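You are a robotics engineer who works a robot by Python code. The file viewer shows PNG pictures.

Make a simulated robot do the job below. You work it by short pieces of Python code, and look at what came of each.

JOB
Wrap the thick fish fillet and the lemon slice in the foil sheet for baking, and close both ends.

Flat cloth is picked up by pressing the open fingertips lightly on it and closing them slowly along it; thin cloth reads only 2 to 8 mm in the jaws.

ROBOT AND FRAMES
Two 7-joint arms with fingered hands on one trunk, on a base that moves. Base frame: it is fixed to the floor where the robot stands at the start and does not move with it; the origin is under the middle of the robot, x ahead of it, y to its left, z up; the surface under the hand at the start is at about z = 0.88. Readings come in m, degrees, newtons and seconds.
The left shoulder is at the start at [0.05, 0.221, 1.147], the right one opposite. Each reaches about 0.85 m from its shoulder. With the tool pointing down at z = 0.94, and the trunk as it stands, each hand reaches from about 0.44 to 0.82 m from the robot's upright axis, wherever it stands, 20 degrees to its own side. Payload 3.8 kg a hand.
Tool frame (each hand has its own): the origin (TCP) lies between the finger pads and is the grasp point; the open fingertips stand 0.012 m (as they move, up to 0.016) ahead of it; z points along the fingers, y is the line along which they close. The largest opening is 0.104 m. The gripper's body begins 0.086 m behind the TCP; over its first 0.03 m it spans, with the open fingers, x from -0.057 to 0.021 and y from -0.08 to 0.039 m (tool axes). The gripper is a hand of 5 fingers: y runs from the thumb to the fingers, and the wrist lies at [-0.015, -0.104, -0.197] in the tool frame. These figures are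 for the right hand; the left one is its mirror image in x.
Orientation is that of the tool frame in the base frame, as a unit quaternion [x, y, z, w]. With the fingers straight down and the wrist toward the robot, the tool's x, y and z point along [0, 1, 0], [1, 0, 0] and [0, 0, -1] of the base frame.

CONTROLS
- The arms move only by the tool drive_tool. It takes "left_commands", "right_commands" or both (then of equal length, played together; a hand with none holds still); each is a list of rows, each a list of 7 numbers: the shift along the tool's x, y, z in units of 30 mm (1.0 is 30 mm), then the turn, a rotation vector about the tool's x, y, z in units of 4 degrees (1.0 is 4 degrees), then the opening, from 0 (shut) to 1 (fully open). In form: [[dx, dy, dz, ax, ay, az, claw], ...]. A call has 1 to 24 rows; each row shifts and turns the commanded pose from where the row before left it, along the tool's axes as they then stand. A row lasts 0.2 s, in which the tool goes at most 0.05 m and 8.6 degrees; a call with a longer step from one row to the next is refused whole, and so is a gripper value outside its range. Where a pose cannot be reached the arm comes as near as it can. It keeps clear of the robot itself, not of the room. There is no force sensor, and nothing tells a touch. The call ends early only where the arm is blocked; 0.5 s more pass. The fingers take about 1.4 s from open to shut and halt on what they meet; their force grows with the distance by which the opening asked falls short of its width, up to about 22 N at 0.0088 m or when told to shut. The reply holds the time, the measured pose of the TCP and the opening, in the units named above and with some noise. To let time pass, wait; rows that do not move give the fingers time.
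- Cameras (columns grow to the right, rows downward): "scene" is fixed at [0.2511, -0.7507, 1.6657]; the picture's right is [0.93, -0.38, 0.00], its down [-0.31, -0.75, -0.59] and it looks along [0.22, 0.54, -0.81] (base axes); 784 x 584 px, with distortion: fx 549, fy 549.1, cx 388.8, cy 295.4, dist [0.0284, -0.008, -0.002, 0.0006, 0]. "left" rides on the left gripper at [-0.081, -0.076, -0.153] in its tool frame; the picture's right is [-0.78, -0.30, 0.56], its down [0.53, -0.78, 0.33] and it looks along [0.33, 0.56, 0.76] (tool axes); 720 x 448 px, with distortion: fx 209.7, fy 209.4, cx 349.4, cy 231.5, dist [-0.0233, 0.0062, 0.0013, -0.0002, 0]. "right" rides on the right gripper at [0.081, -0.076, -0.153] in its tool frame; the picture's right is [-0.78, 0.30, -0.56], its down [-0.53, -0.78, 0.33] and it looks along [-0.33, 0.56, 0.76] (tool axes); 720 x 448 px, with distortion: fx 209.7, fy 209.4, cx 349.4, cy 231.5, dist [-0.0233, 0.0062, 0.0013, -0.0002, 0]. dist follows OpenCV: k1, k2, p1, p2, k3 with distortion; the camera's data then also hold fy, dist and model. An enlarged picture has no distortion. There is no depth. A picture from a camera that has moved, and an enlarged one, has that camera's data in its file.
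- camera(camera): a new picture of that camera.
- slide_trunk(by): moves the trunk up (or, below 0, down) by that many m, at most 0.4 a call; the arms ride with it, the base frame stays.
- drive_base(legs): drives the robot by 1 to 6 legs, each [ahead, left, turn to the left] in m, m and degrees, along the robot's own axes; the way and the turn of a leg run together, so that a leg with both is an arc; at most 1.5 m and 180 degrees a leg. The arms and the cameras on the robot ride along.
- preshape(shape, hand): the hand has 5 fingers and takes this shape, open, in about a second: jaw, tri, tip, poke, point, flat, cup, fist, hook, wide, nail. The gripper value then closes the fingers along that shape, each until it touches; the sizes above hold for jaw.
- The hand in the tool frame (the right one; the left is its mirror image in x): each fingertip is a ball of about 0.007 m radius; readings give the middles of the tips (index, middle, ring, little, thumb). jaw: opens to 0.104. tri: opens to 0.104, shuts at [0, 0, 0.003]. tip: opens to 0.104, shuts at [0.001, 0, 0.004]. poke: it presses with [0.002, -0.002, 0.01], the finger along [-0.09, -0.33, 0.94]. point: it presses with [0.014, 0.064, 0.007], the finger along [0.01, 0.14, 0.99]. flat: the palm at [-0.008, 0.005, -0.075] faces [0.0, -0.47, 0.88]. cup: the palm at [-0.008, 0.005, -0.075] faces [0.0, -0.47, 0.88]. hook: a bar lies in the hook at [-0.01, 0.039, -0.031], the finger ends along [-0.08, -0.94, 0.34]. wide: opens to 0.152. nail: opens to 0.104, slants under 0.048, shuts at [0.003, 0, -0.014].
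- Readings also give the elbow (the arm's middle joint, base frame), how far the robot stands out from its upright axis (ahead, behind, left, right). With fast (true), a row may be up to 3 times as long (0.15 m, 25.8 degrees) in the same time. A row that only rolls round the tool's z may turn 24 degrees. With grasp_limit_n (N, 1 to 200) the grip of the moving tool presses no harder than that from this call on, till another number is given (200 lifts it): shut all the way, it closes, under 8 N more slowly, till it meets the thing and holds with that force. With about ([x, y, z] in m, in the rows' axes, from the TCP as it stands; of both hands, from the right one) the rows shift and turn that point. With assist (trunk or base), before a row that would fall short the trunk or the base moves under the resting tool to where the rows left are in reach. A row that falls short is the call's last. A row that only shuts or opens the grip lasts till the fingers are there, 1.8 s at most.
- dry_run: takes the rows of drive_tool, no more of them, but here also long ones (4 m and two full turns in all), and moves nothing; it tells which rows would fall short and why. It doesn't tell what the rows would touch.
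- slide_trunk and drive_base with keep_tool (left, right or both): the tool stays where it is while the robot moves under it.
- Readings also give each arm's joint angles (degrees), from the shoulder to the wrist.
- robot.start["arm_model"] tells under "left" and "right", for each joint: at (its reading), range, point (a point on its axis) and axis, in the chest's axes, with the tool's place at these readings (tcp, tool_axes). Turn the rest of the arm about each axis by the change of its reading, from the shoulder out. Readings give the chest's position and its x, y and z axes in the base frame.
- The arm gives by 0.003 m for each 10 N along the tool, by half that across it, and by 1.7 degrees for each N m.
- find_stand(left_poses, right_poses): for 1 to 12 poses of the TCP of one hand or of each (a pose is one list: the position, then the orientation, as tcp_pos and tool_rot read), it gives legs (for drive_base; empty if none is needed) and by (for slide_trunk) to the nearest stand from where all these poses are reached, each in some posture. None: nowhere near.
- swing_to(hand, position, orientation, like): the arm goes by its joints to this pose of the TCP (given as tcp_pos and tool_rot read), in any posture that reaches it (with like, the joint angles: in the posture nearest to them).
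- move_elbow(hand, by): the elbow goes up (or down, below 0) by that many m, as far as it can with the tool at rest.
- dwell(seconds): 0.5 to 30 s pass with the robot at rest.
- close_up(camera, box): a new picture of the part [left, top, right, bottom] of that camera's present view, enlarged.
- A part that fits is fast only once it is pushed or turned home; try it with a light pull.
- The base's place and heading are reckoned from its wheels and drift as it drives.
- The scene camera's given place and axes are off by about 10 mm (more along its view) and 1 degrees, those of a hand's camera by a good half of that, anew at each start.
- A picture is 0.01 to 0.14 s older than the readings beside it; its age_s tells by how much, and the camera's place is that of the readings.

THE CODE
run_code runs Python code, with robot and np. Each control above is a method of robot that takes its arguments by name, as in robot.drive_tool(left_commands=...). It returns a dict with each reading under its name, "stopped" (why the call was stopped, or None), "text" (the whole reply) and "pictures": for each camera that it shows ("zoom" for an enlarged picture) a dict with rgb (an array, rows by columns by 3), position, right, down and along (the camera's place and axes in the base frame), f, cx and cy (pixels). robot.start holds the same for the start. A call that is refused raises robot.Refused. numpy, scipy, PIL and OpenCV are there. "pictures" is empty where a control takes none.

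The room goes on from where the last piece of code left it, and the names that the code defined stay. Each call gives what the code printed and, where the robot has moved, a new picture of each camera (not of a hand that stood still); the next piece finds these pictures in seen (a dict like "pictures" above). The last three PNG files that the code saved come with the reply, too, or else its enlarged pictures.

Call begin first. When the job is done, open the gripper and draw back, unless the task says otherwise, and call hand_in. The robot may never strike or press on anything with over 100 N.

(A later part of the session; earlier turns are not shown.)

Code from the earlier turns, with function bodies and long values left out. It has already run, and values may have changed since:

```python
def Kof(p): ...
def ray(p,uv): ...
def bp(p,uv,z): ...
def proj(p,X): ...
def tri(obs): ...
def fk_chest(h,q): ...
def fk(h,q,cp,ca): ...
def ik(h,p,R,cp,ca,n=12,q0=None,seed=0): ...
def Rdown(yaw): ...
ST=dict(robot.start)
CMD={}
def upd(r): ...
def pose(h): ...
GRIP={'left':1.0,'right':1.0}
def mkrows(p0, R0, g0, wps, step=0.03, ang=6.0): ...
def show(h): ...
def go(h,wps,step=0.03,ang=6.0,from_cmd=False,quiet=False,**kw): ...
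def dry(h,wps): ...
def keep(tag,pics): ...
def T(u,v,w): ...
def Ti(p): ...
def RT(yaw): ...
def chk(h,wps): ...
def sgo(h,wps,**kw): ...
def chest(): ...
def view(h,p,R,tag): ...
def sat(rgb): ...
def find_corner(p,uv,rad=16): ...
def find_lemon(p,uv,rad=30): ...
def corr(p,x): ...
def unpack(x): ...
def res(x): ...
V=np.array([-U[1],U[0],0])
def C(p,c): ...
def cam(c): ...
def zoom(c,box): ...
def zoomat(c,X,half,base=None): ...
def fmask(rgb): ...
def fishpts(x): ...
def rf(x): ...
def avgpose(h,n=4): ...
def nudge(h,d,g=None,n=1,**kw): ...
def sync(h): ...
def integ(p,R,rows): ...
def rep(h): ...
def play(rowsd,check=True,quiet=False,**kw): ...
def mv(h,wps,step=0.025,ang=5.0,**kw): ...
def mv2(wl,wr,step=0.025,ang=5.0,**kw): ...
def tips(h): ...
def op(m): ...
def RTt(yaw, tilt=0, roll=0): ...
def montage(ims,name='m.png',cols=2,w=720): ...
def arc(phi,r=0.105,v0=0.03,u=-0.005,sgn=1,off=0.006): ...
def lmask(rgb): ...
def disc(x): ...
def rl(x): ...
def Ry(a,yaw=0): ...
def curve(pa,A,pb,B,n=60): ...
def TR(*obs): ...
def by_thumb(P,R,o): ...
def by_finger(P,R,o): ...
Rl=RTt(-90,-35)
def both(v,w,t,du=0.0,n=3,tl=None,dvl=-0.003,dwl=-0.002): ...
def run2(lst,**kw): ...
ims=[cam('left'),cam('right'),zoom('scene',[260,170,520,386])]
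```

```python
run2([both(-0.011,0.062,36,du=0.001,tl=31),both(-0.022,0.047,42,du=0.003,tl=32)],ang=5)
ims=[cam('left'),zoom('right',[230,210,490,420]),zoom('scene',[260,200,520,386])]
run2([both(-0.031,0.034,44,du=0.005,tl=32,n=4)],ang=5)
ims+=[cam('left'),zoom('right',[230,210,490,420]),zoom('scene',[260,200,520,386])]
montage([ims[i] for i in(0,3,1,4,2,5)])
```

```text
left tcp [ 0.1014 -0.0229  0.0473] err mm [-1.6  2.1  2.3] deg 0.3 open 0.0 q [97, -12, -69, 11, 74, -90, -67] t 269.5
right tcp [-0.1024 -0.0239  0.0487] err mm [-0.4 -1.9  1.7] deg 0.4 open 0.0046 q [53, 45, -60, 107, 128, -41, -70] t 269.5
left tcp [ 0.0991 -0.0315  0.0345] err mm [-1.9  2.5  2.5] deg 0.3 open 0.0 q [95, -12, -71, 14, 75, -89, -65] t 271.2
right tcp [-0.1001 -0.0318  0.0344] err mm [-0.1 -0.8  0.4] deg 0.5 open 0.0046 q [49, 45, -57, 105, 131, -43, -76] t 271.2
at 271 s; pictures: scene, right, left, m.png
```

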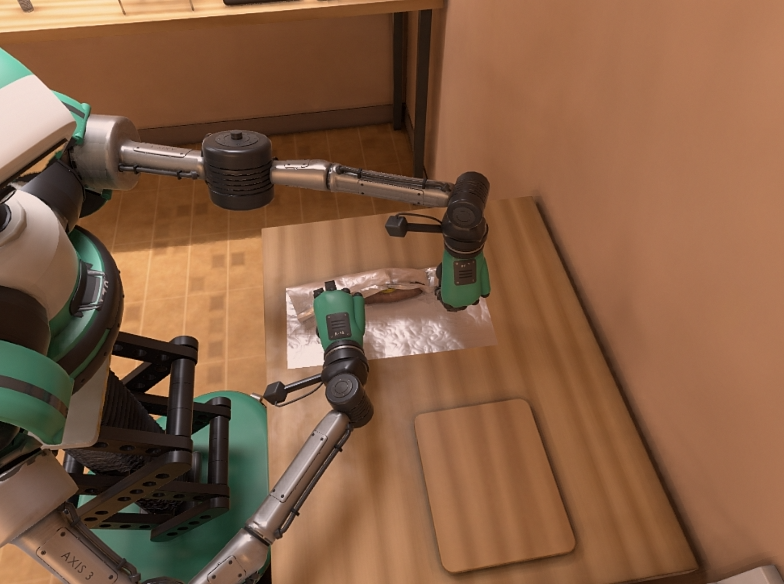

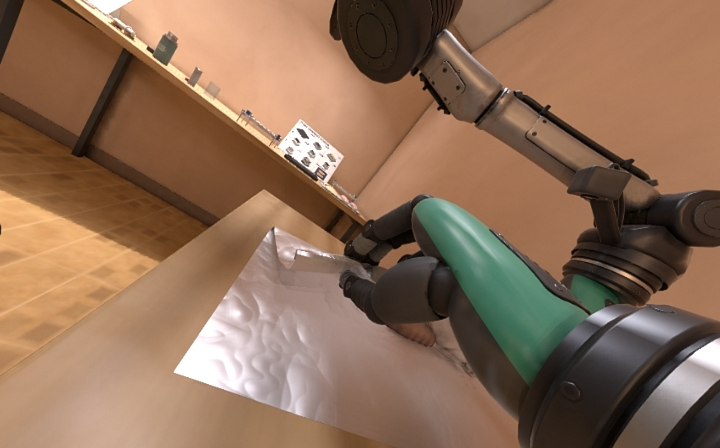

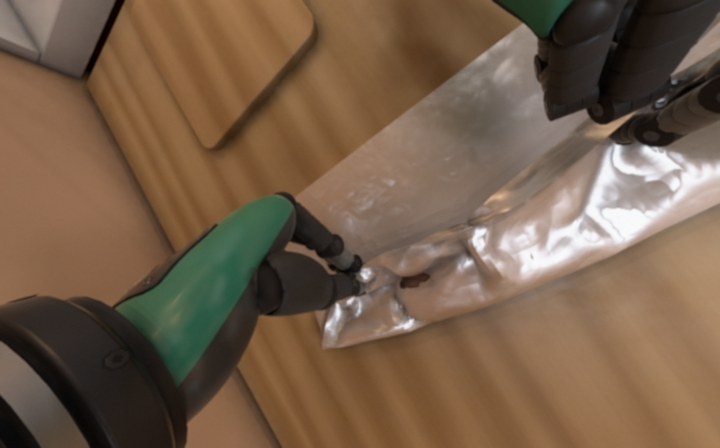

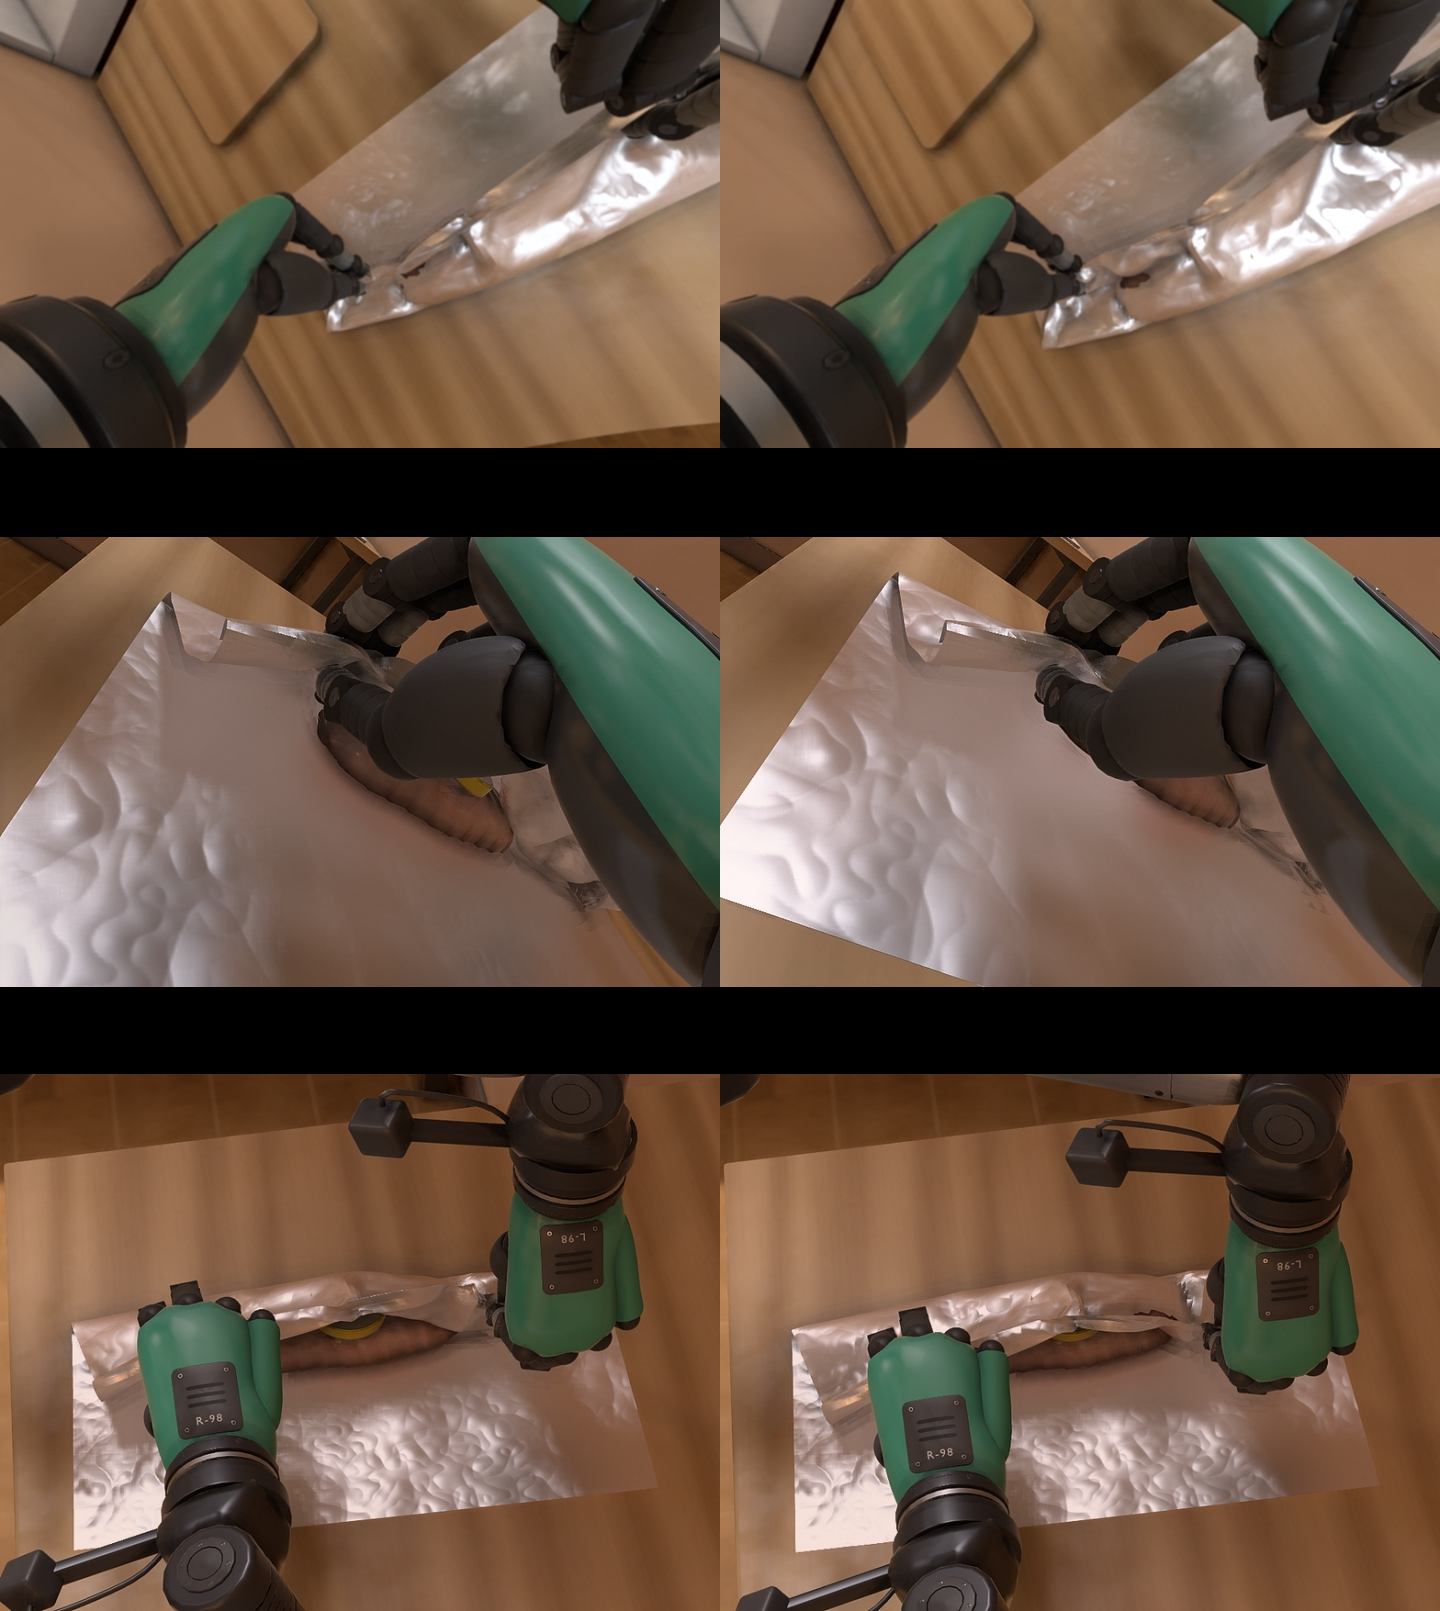

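```python
montage([zoom('left',[350,235,470,330]),zoom('scene',[360,240,490,335]),zoom('left',[440,120,680,300]),zoom('scene',[270,250,400,345])])
```

```text
at 271 s; pictures: m.png
```

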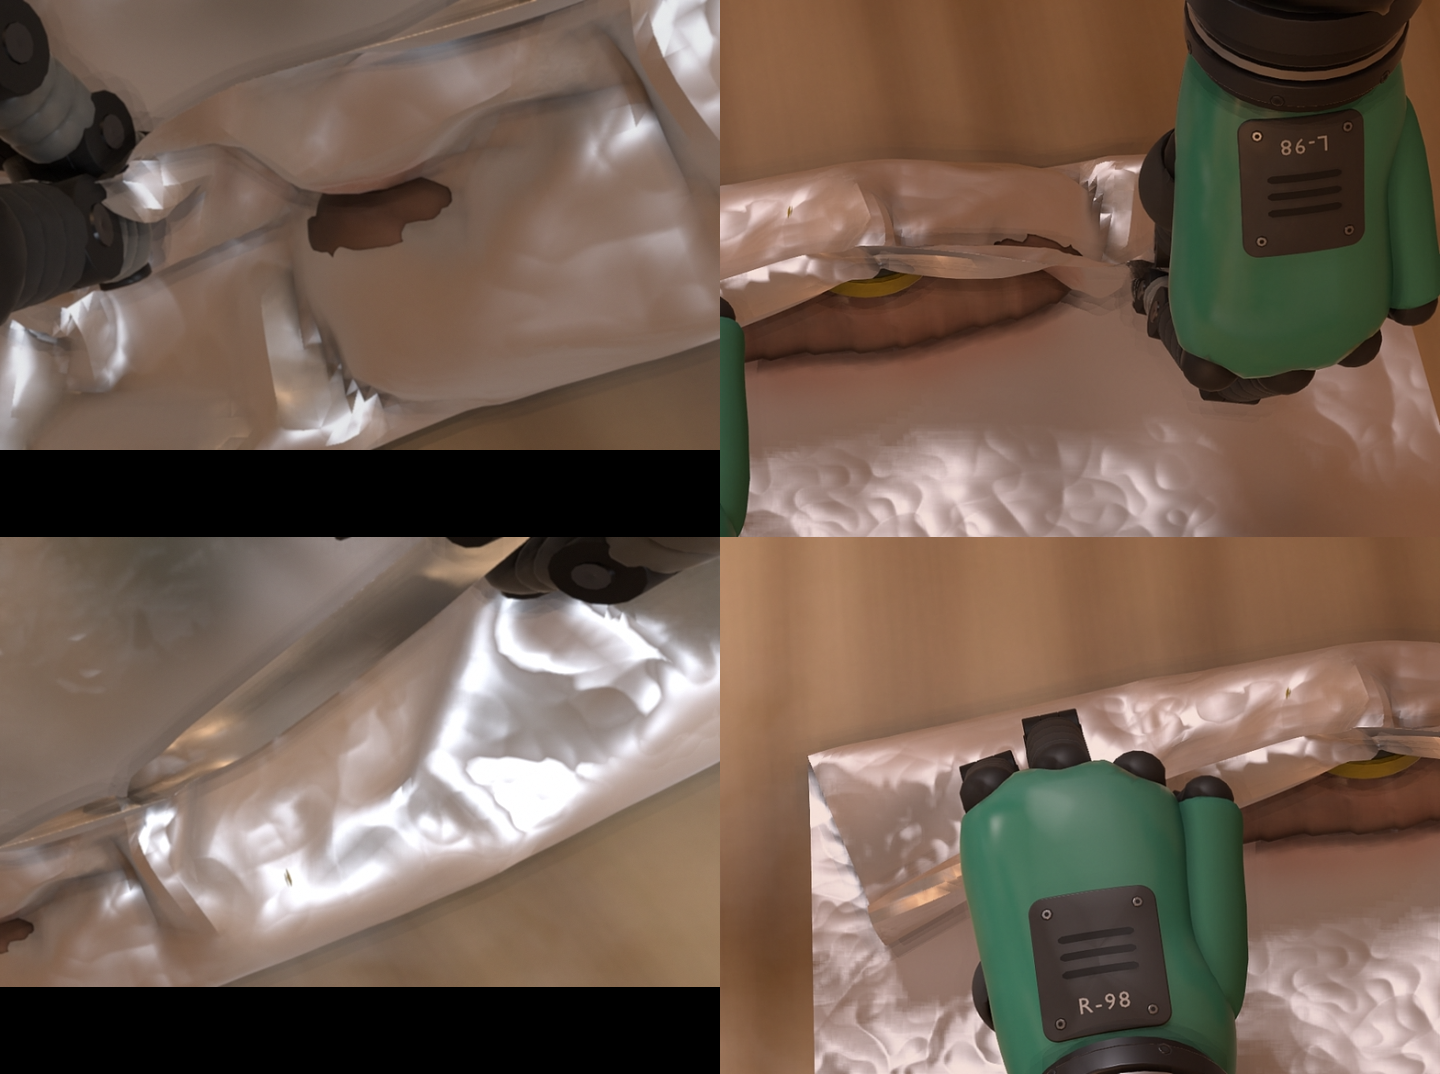

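```python
mv('left',[(None,None,op(0.018),4),(None,None,None,2)])
p,R=CMD['left']
ims=[cam('left')]
mv('left',[(T(0.097,-0.036,0.05),RTt(-90,27),None),(T(0.09,-0.036,0.075),RTt(-90,20),None)],step=0.005,ang=3)
mv('left',[(T(0.11,-0.02,0.11),RTt(-60,5),None)])
ims+=[cam('left'),zoom('right',[230,210,490,420]),zoom('scene',[260,200,520,386])]
montage(ims)
```

```text
left tcp [ 0.0992 -0.0313  0.0346] err mm [-1.8  2.7  2.6] deg 0.3 open 0.0178 q [95, -12, -71, 14, 75, -89, -65] t 273.9
left tcp [ 0.0898 -0.0348  0.0783] err mm [-0.2  1.2  3.3] deg 0.4 open 0.0178 q [96, 5, -74, 40, 91, -89, -56] t 276.3
left tcp [ 0.1095 -0.0184  0.1133] err mm [-0.5  1.6  3.3] deg 0.4 open 0.0178 q [92, 21, -68, 61, 88, -75, -23] t 278.2
at 278 s; pictures: scene, left, m.png
```

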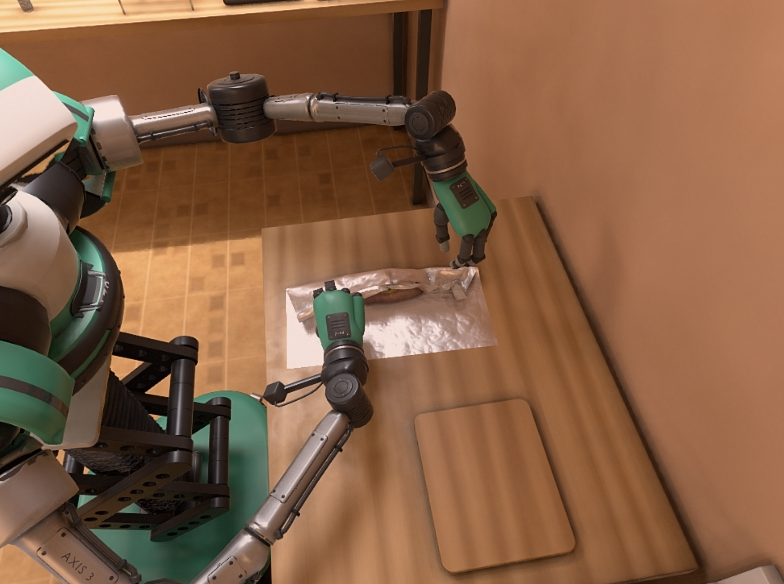

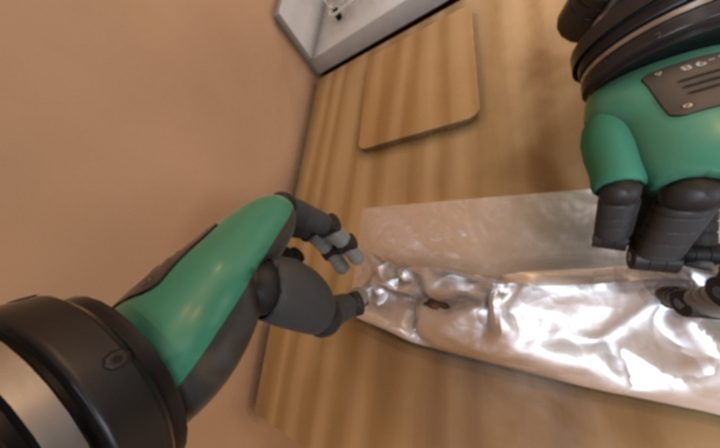

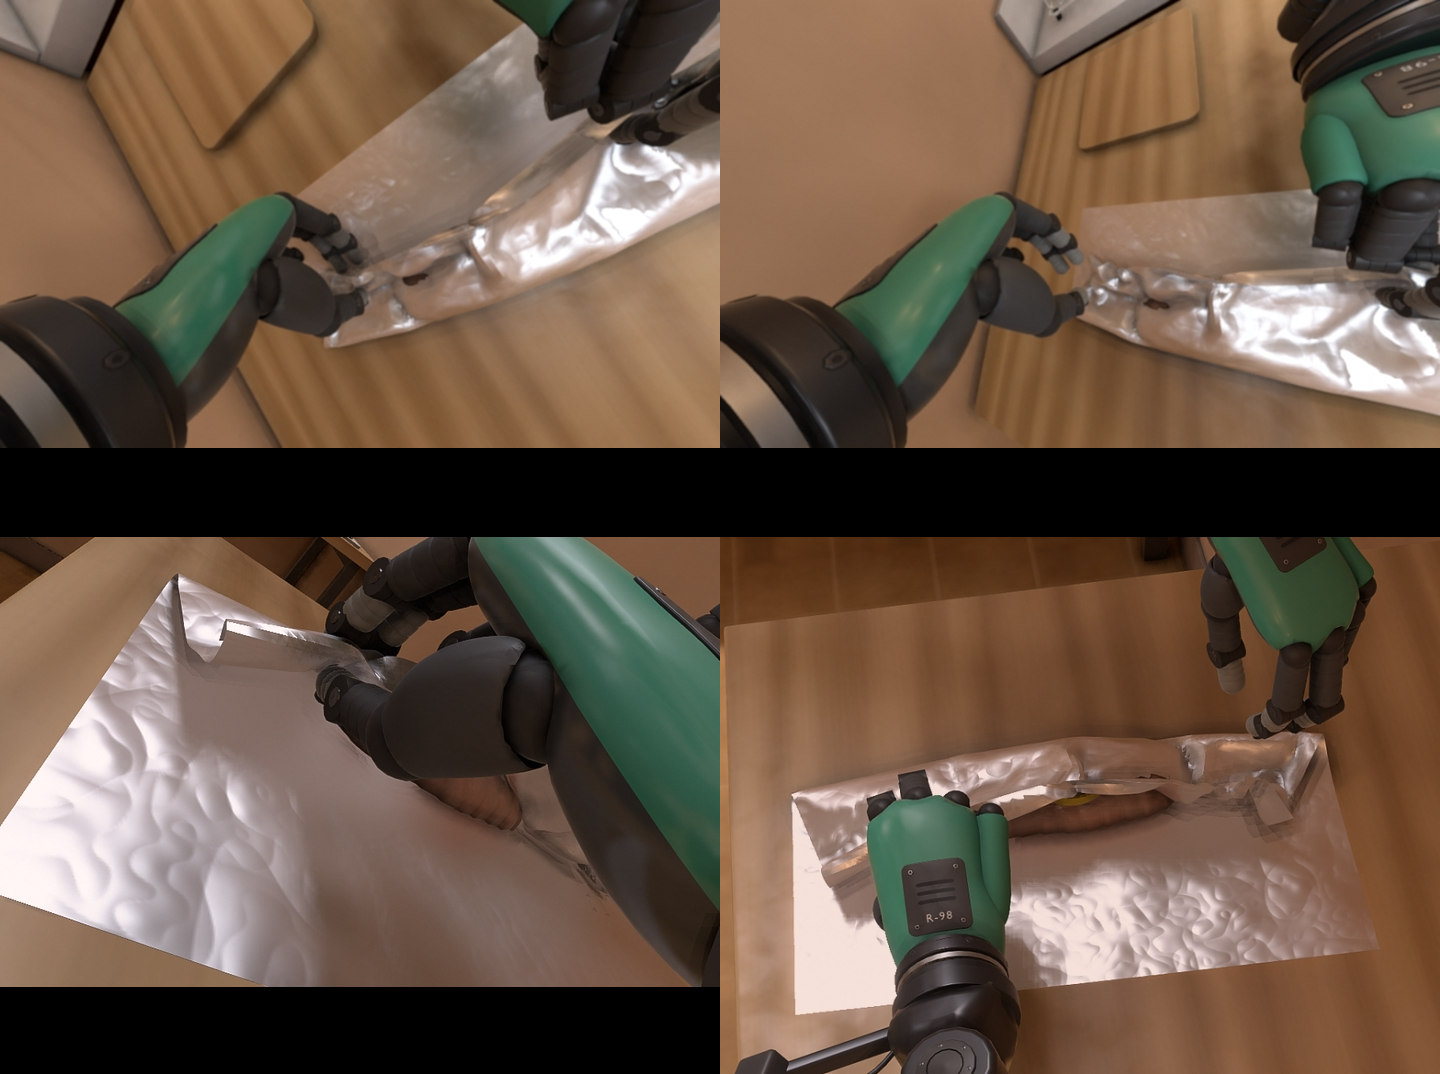

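```python
mv('right',[(None,None,op(0.02),4),(None,None,None,2)])
p,R=CMD['right']
mv('right',[(p-R[:,2]*0.05-V*0.005,None,None)],step=0.005)
mv('right',[(T(-0.06,-0.20,0.11),RTt(80,-15),None)])
mv('left',[(T(-0.02,0.10,0.13),RTt(-65,0),None)])
a=zoom('scene',[270,220,520,406]);b=zoomat('right',T(0,0,0.02),150);c=zoomat('left',T(0,0,0.02),170)
```

```text
right tcp [-0.1005 -0.0317  0.0346] err mm [-0.5 -0.7  0.6] deg 0.5 open 0.0195 q [50, 45, -58, 105, 132, -42, -76] t 280.8
right tcp [-0.0991 -0.0718  0.0721] err mm [ 0.9 -1.1  2.1] deg 0.5 open 0.0195 q [50, 52, -53, 109, 135, -46, -74] t 283.2
right tcp [-0.0604 -0.2     0.1103] err mm [-0.4 -0.   0.3] deg 0.4 open 0.0195 q [72, 64, -58, 109, 117, -62, -45] t 285.6
left tcp [-0.02    0.1015  0.1344] err mm [0.  1.5 4.4] deg 0.3 open 0.0178 q [82, 58, -58, 103, 100, -74, -23] t 287.8
at 288 s; pictures: scene, right, left, 575_zoom.png, 577_zoom.png, 579_zoom.png
```

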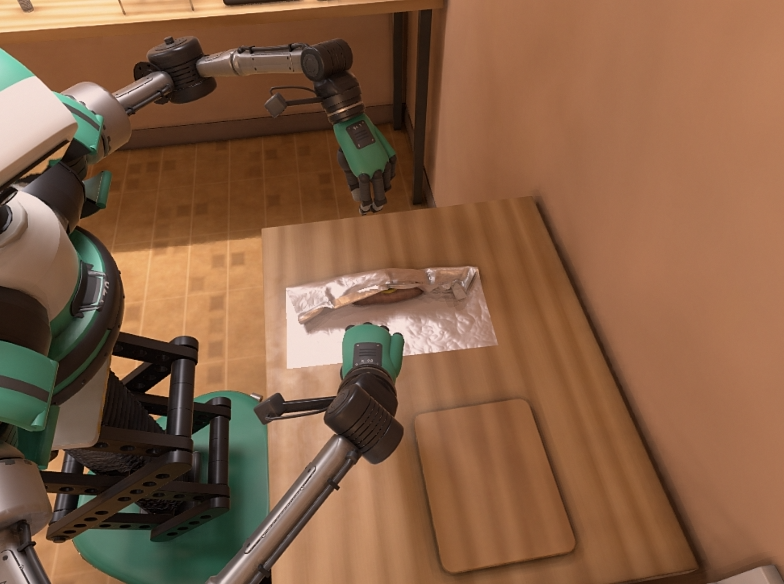

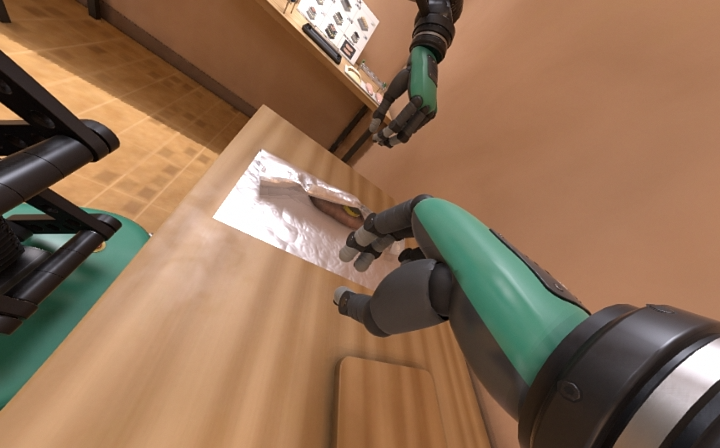

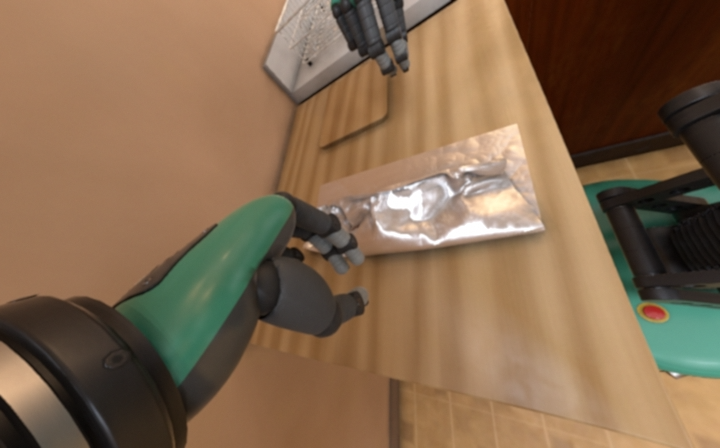

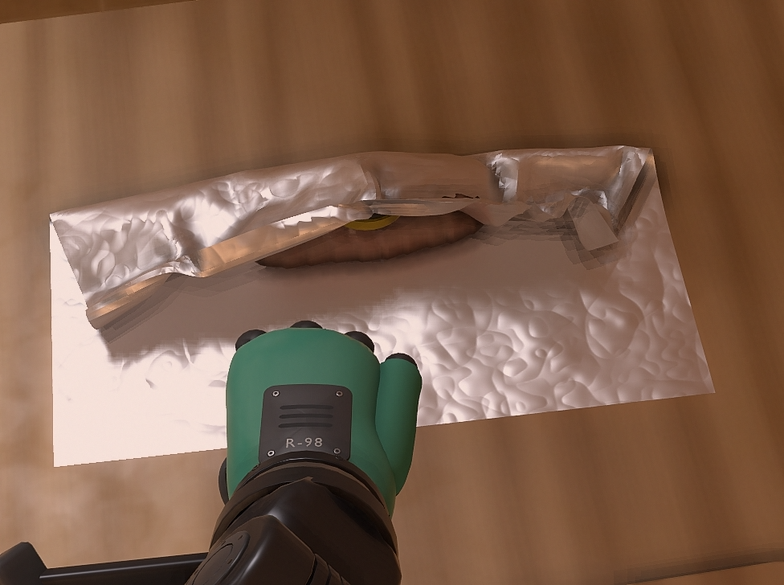

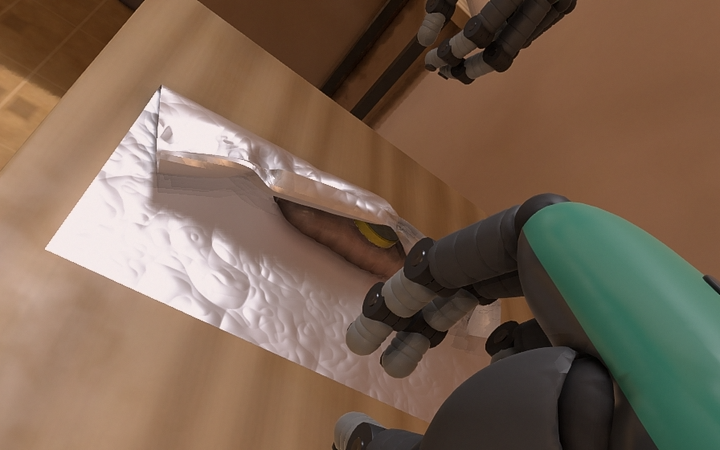

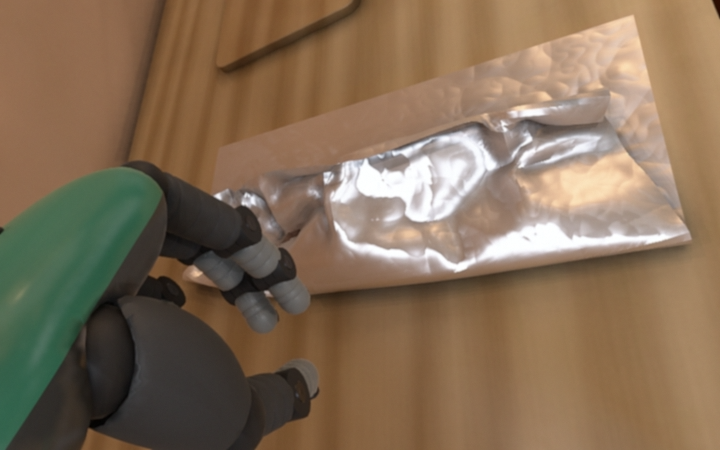

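```python
print('near fold',TR((a,(50,215)),(b,(161,86)),(c,(691,240))))
print('NR',TR((a,(54,466)),(b,(45,249)),(c,(633,15))))
print('FR',TR((a,(715,392)),(c,(218,148))))
print('far fold',TR((a,(652,148)),(c,(182,276))))
print('near hem end',TR((a,(88,311)),(b,(158,152)),(c,(608,92))))
print('pinch mark',TR((a,(185,262)),(b,(256,165)),(c,(490,118))))
print('kink',TR((a,(360,203)),(c,(330,175))))
print(Ti(bp(a,[(300,267),(380,262),(450,245),(482,222)],0.89)))
print(Ti(bp(a,[(617,243),(590,250),(568,210),(600,192)],0.91)))
mv('left',[(T(0.13,0.02,0.09),RTt(-35,0),None)])
c2=zoomat('left',T(0.1,0,0.02),130)
```

```text
near fold [-0.1726  0.0361  0.0094  0.0017]
NR [-0.1799 -0.1226  0.0009  0.0018]
FR [ 0.1703 -0.1349  0.0026  0.0012]
far fold [0.1726 0.0169 0.0229 0.0004]
near hem end [-0.1545 -0.0492  0.0293  0.0015]
pinch mark [-0.1    -0.0391  0.0492  0.0036]
kink [-0.0007 -0.0225  0.0608  0.0028]
[[-0.0376 -0.0241  0.01  ]
 [ 0.0067 -0.028   0.01  ]
 [ 0.0472 -0.0229  0.01  ]
 [ 0.0681 -0.0101  0.01  ]]
[[ 0.1339 -0.0508  0.03  ]
 [ 0.1183 -0.0529  0.03  ]
 [ 0.1127 -0.0243  0.03  ]
 [ 0.1332 -0.015   0.03  ]]
left tcp [0.1283 0.0204 0.0922] err mm [-1.7  0.4  2.2] deg 0.3 open 0.0178 q [88, 30, -69, 74, 73, -66, 6] t 289.8
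at 290 s; pictures: scene, left, 584_zoom.png
```

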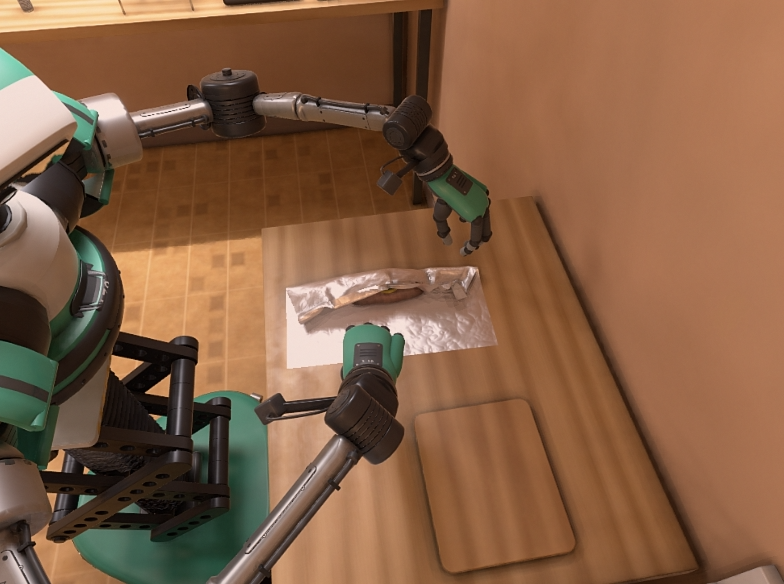

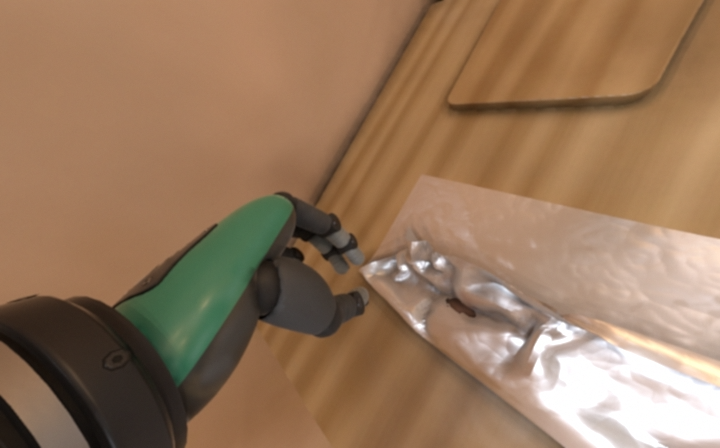

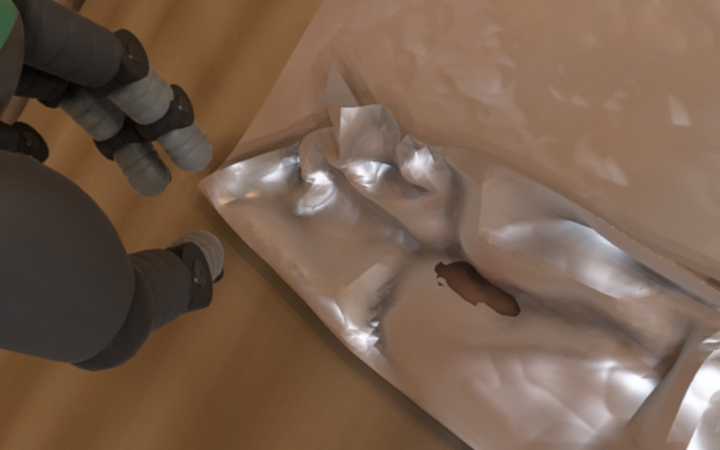

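```python
mv('left',[(T(0.05,0.03,0.10),RTt(-90,0),None)])
r=upd(robot.preshape(shape='jaw',hand='left'));GRIP['left']=1.0
mv('left',[(None,None,0.0,1)],grasp_limit_n=5)
sync('left');sync('right')
def sweep(h,u,R,pts,top=0.085):
    mv(h,[(T(u,pts[0][0],top),R,None)],quiet=True)
    mv(h,[(T(u,pts[0][0],pts[0][1]),None,None)],step=0.01,quiet=True)
    mv(h,[(T(u,v,w),None,None) for v,w in pts[1:]],step=0.006)
    mv(h,[(T(u,pts[-1][0]-np.sign(pts[0][0]-pts[-1][0])*0.004,top),None,None)],step=0.012,quiet=True)
sweep('left',-0.012,RTt(-90,0),[(0.02,0.058),(-0.012,0.057),(-0.032,0.046),(-0.040,0.030)])
mv('left',[(T(-0.012,0.06,0.10),None,None)])
a=zoom('scene',[290,240,490,390]);b=zoomat('right',T(0,0,0.02),110)
```

```text
left tcp [0.0486 0.0307 0.1044] err mm [-1.4  0.7  4.4] deg 0.4 open 0.0178 q [84, 32, -60, 70, 101, -85, -54] t 292.3
left tcp [0.0486 0.0308 0.1044] err mm [-1.4  0.8  4.4] deg 0.4 open 0.0 q [84, 32, -60, 70, 101, -85, -54] t 297.4
left tcp [-0.0129 -0.039   0.0272] err mm [-0.9  1.  -2.8] deg 0.5 open 0.0 q [76, 33, -66, 87, 95, -73, -43] t 303.5
left tcp [-0.0109  0.0623  0.099 ] err mm [ 1.1  2.3 -1. ] deg 0.3 open 0.0 q [80, 45, -59, 90, 104, -83, -48] t 306.6
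at 307 s; pictures: scene, left, 603_zoom.png, 605_zoom.png
```

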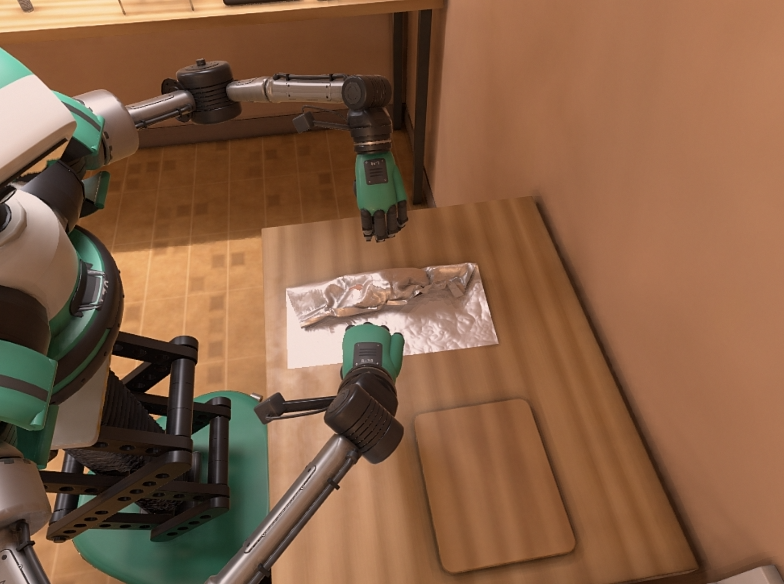

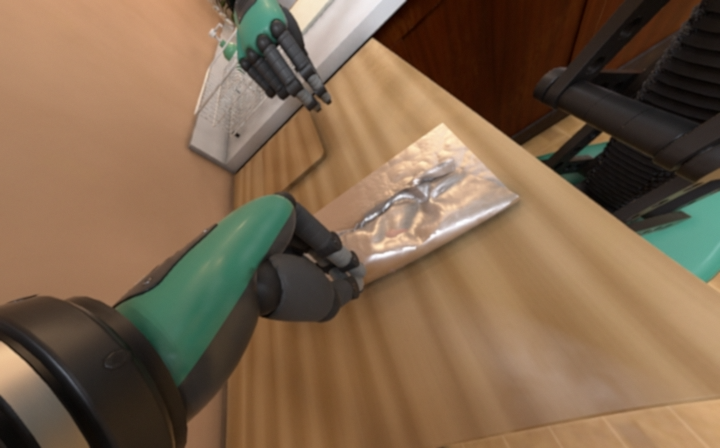

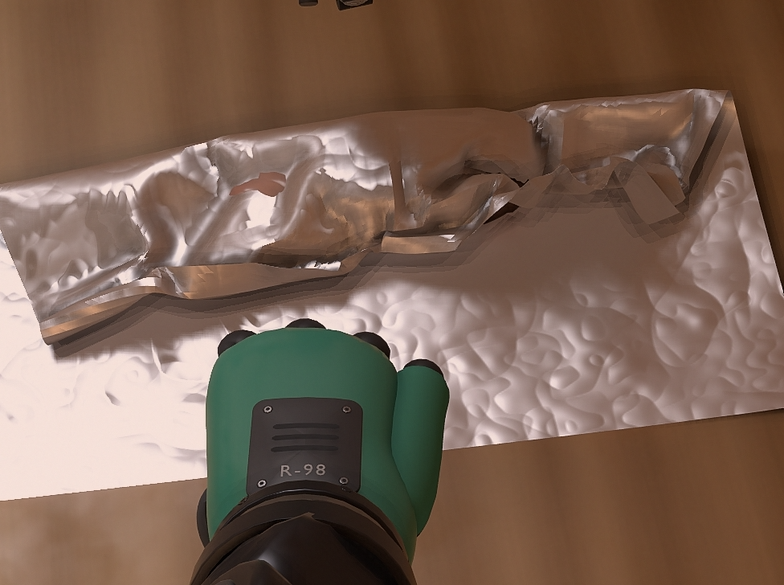

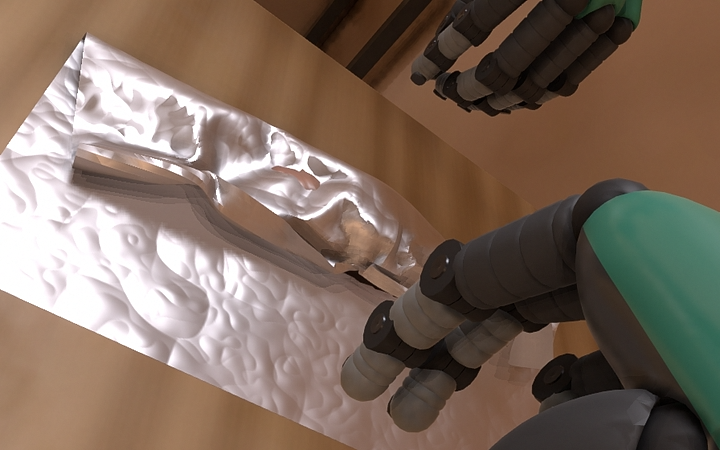

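```python
sweep('left',0.036,RTt(-90,0),[(0.015,0.052),(-0.012,0.049),(-0.030,0.039),(-0.038,0.026)])
def press(h,u,v,R,w=0.017,top=0.06,step=0.008,quiet=True):
    mv(h,[(T(u,v,top),R,None)],quiet=True)
    mv(h,[(T(u,v,w),None,None),(None,None,None,1)],step=step,quiet=quiet)
    m=Ti(ST[h+'_tcp_pos'])
    mv(h,[(T(u,v,top),None,None)],step=0.015,quiet=True)
    return m
mv('left',[(T(0.09,0.0,0.085),RTt(-45,0),None)])
print(press('left',0.122,0.008,RTt(-30,0),top=0.065))
print(press('left',0.150,0.010,RTt(-30,0)))
print(press('left',0.125,-0.022,RTt(-30,0)))
mv('left',[(T(0.08,0.06,0.11),RTt(-60,0),None)])
a=zoom('scene',[290,240,510,400]);c=zoomat('left',T(0.08,0,0.02),130)
```

```text
left tcp [ 0.0367 -0.0379  0.024 ] err mm [ 0.7  0.1 -2. ] deg 0.4 open 0.0 q [79, 26, -66, 72, 97, -75, -51] t 312.0
left tcp [0.0902 0.0016 0.0828] err mm [ 0.2  1.6 -2.2] deg 0.3 open 0.0 q [86, 34, -69, 81, 78, -65, -1] t 315.9
[0.1229 0.0097 0.0154]
[0.1508 0.012  0.0141]
[ 0.1248 -0.0213  0.0147]
left tcp [0.0808 0.0609 0.1072] err mm [ 0.8  0.9 -2.8] deg 0.3 open 0.0 q [85, 39, -63, 78, 91, -72, -26] t 329.2
at 329 s; pictures: scene, left, 637_zoom.png, 639_zoom.png
```

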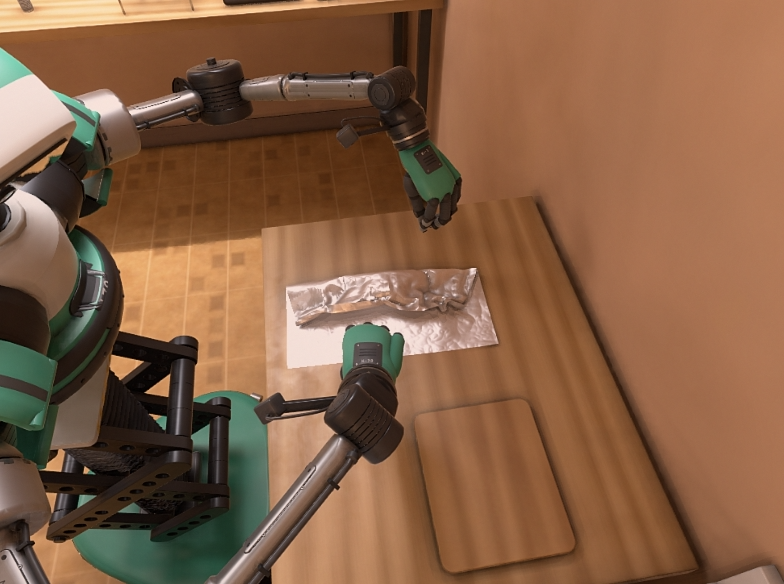

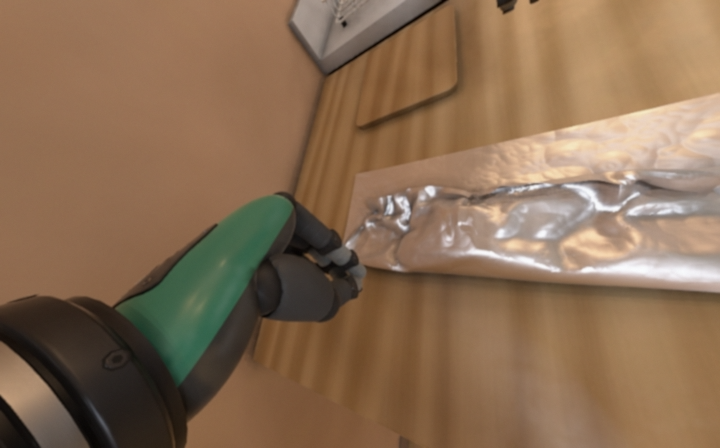

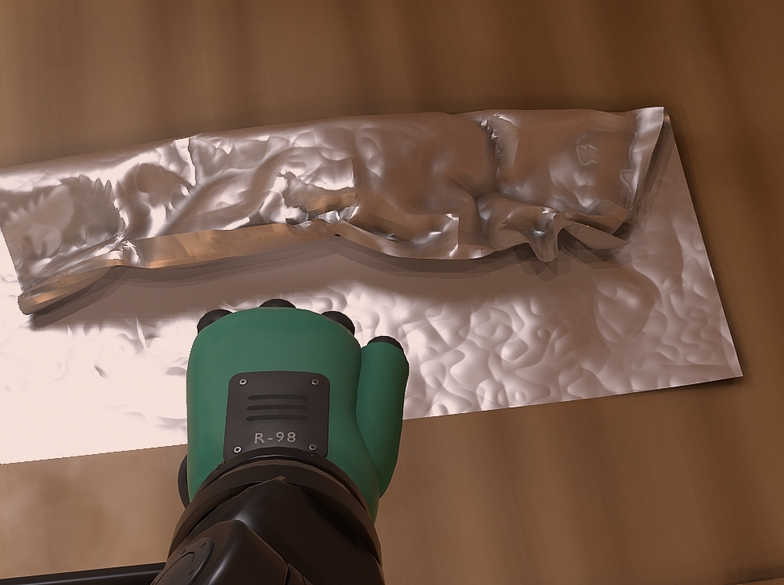

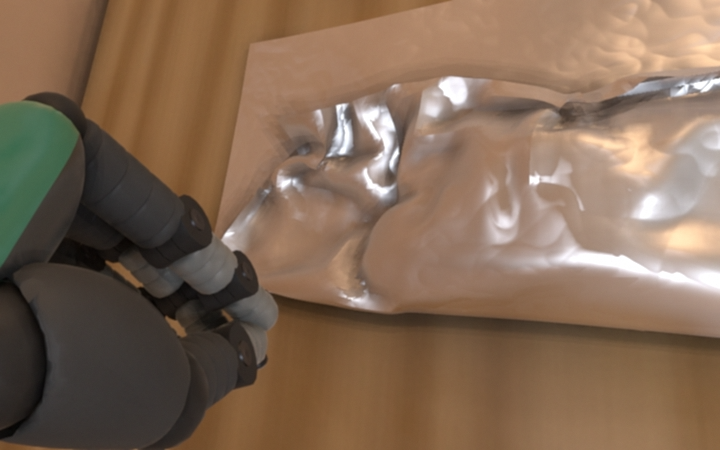

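```python
print(press('left',-0.135,-0.015,RTt(-90,0),w=0.018,top=0.07))
mv('left',[(T(-0.02,0.08,0.12),RTt(-80,0),None)])
mv('right',[(T(-0.07,-0.20,0.08),RTt(90,-1.5),op(0.04))])
a=zoom('scene',[270,220,520,406]);b=zoomat('right',T(-0.07,-0.1,0.0),150);c=zoomat('left',T(0,-0.05,0.0),170)
```

```text
[-0.1353 -0.0145  0.0154]
left tcp [-0.0193  0.0808  0.1163] err mm [ 0.7  0.8 -3.7] deg 0.3 open 0.0 q [80, 51, -58, 96, 103, -79, -38] t 336.7
right tcp [-0.0684 -0.2009  0.0816] err mm [ 1.6 -0.9  1.6] deg 0.3 open 0.0383 q [78, 57, -64, 106, 109, -74, -46] t 338.7
at 339 s; pictures: scene, right, left, 651_zoom.png, 653_zoom.png, 655_zoom.png
```

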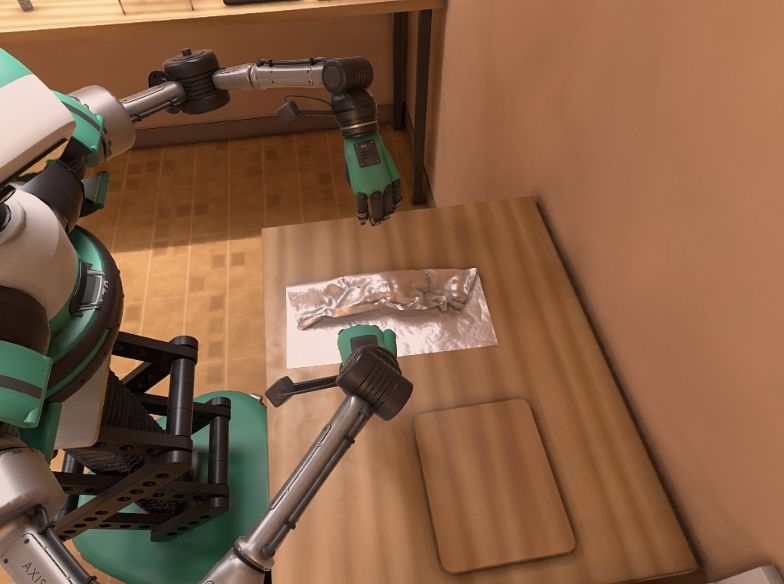

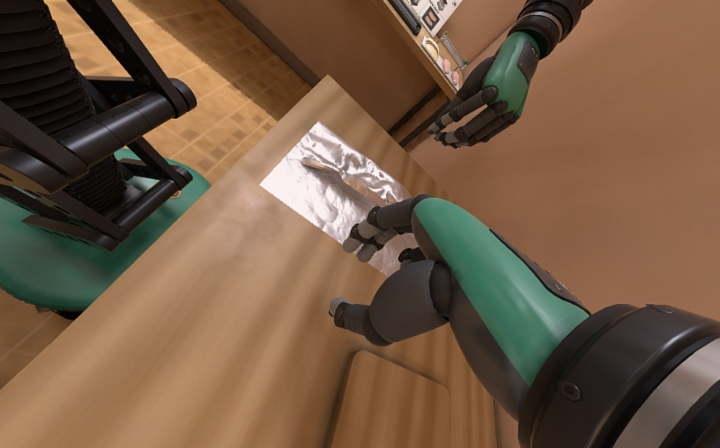

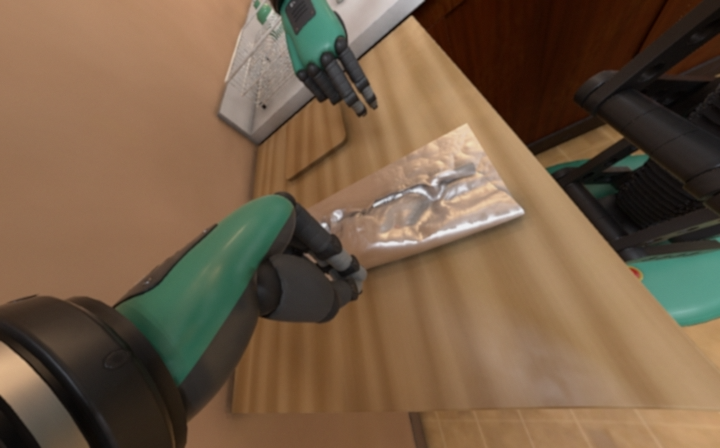

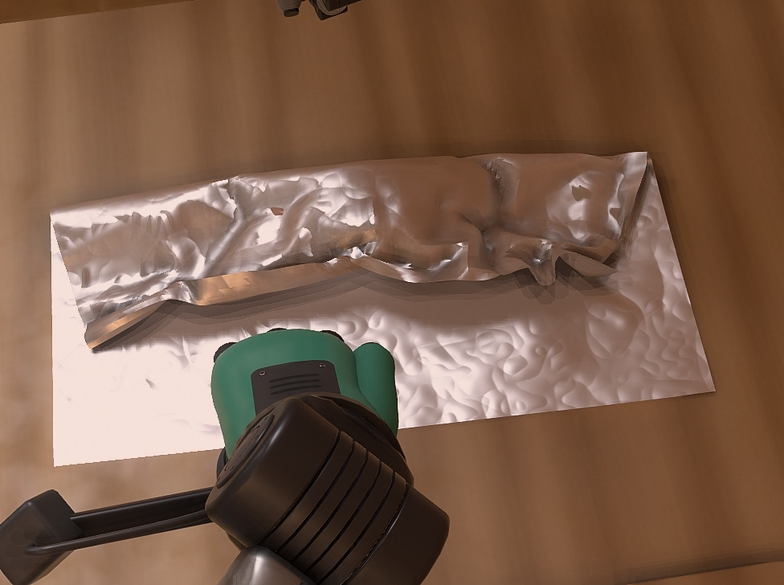

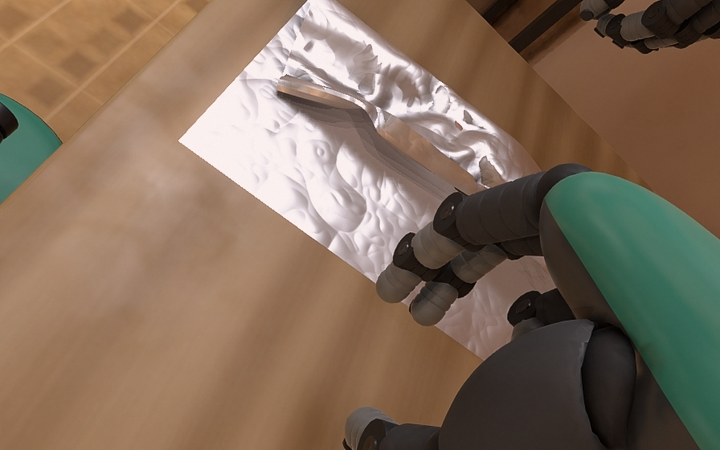

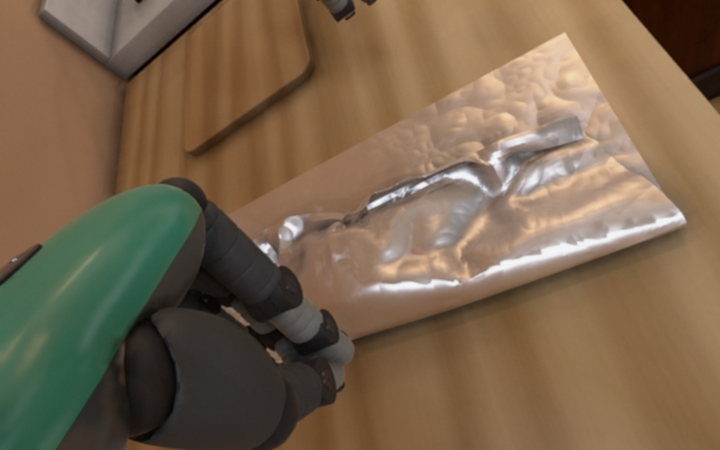

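```python
E=Ti(bp(b,[(179,141),(300,228),(376,282),(480,358)],0.8815));print(E)
ve=float(np.interp(-0.065,E[:,0],E[:,1]));print(ve)
v0=ve+0.008
mv('right',[(T(-0.065,v0,0.045),None,None)],step=0.015)
mv('right',[(T(-0.065,v0,0.016),None,None)],step=0.006)
for w in (0.013,0.0105):
    mv('right',[(T(-0.065,v0,w),None,None)])
print(tips('right')[[0,1,4]])
ims=[zoom('right',[260,200,440,350])]
for o_ in (0.028,0.018,0.009):
    mv('right',[(T(-0.065,v0+(0.04-o_)/2,0.0105),None,op(o_),4)],grasp_limit_n=10)
    print(tips('right')[[0,1,4]].ravel())
    ims.append(zoom('right',[260,200,440,350]))
montage(ims)
```

```text
[[-0.1774 -0.1238  0.0015]
 [-0.1032 -0.1267  0.0015]
 [-0.0488 -0.1284  0.0015]
 [ 0.0389 -0.1326  0.0015]]
-0.12788283434979963
right tcp [-0.0648 -0.1206  0.0479] err mm [ 0.2 -0.7  2.9] deg 0.3 open 0.0384 q [77, 45, -68, 104, 100, -68, -38] t 340.3
right tcp [-0.0641 -0.1207  0.0178] err mm [ 0.9 -0.9  1.8] deg 0.3 open 0.0384 q [75, 46, -70, 103, 99, -65, -40] t 341.8
right tcp [-0.0646 -0.1213  0.0167] err mm [ 0.4 -1.4  3.7] deg 0.3 open 0.0384 q [75, 46, -70, 103, 99, -65, -40] t 342.2
right tcp [-0.0651 -0.1205  0.0127] err mm [-0.1 -0.6  2.2] deg 0.3 open 0.0386 q [75, 46, -71, 103, 99, -65, -40] t 342.8
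[[-0.0742 -0.0934  0.0089]
 [-0.0561 -0.0936  0.0091]
 [-0.0655 -0.1482  0.0088]]
right tcp [-0.0643 -0.1145  0.0133] err mm [ 0.7 -0.7  2.8] deg 0.3 open 0.0262 q [75, 45, -71, 102, 98, -64, -40] t 344.1
[-0.072  -0.0934  0.01   -0.0562 -0.0944  0.0108 -0.0637 -0.1334  0.0105]
right tcp [-0.0654 -0.1102  0.0118] err mm [-0.4 -1.3  1.3] deg 0.3 open 0.0166 q [75, 44, -71, 102, 98, -64, -39] t 345.4
[-0.0736 -0.0943  0.0078 -0.057  -0.0945  0.0084 -0.0656 -0.1254  0.0083]
right tcp [-0.0643 -0.1049  0.0125] err mm [ 0.7 -0.5  2. ] deg 0.3 open 0.0093 q [75, 43, -71, 102, 97, -64, -38] t 346.7
[-0.0732 -0.0936  0.0097 -0.0551 -0.094   0.0095 -0.0636 -0.1122  0.0114]
at 347 s; pictures: scene, right, m.png
```

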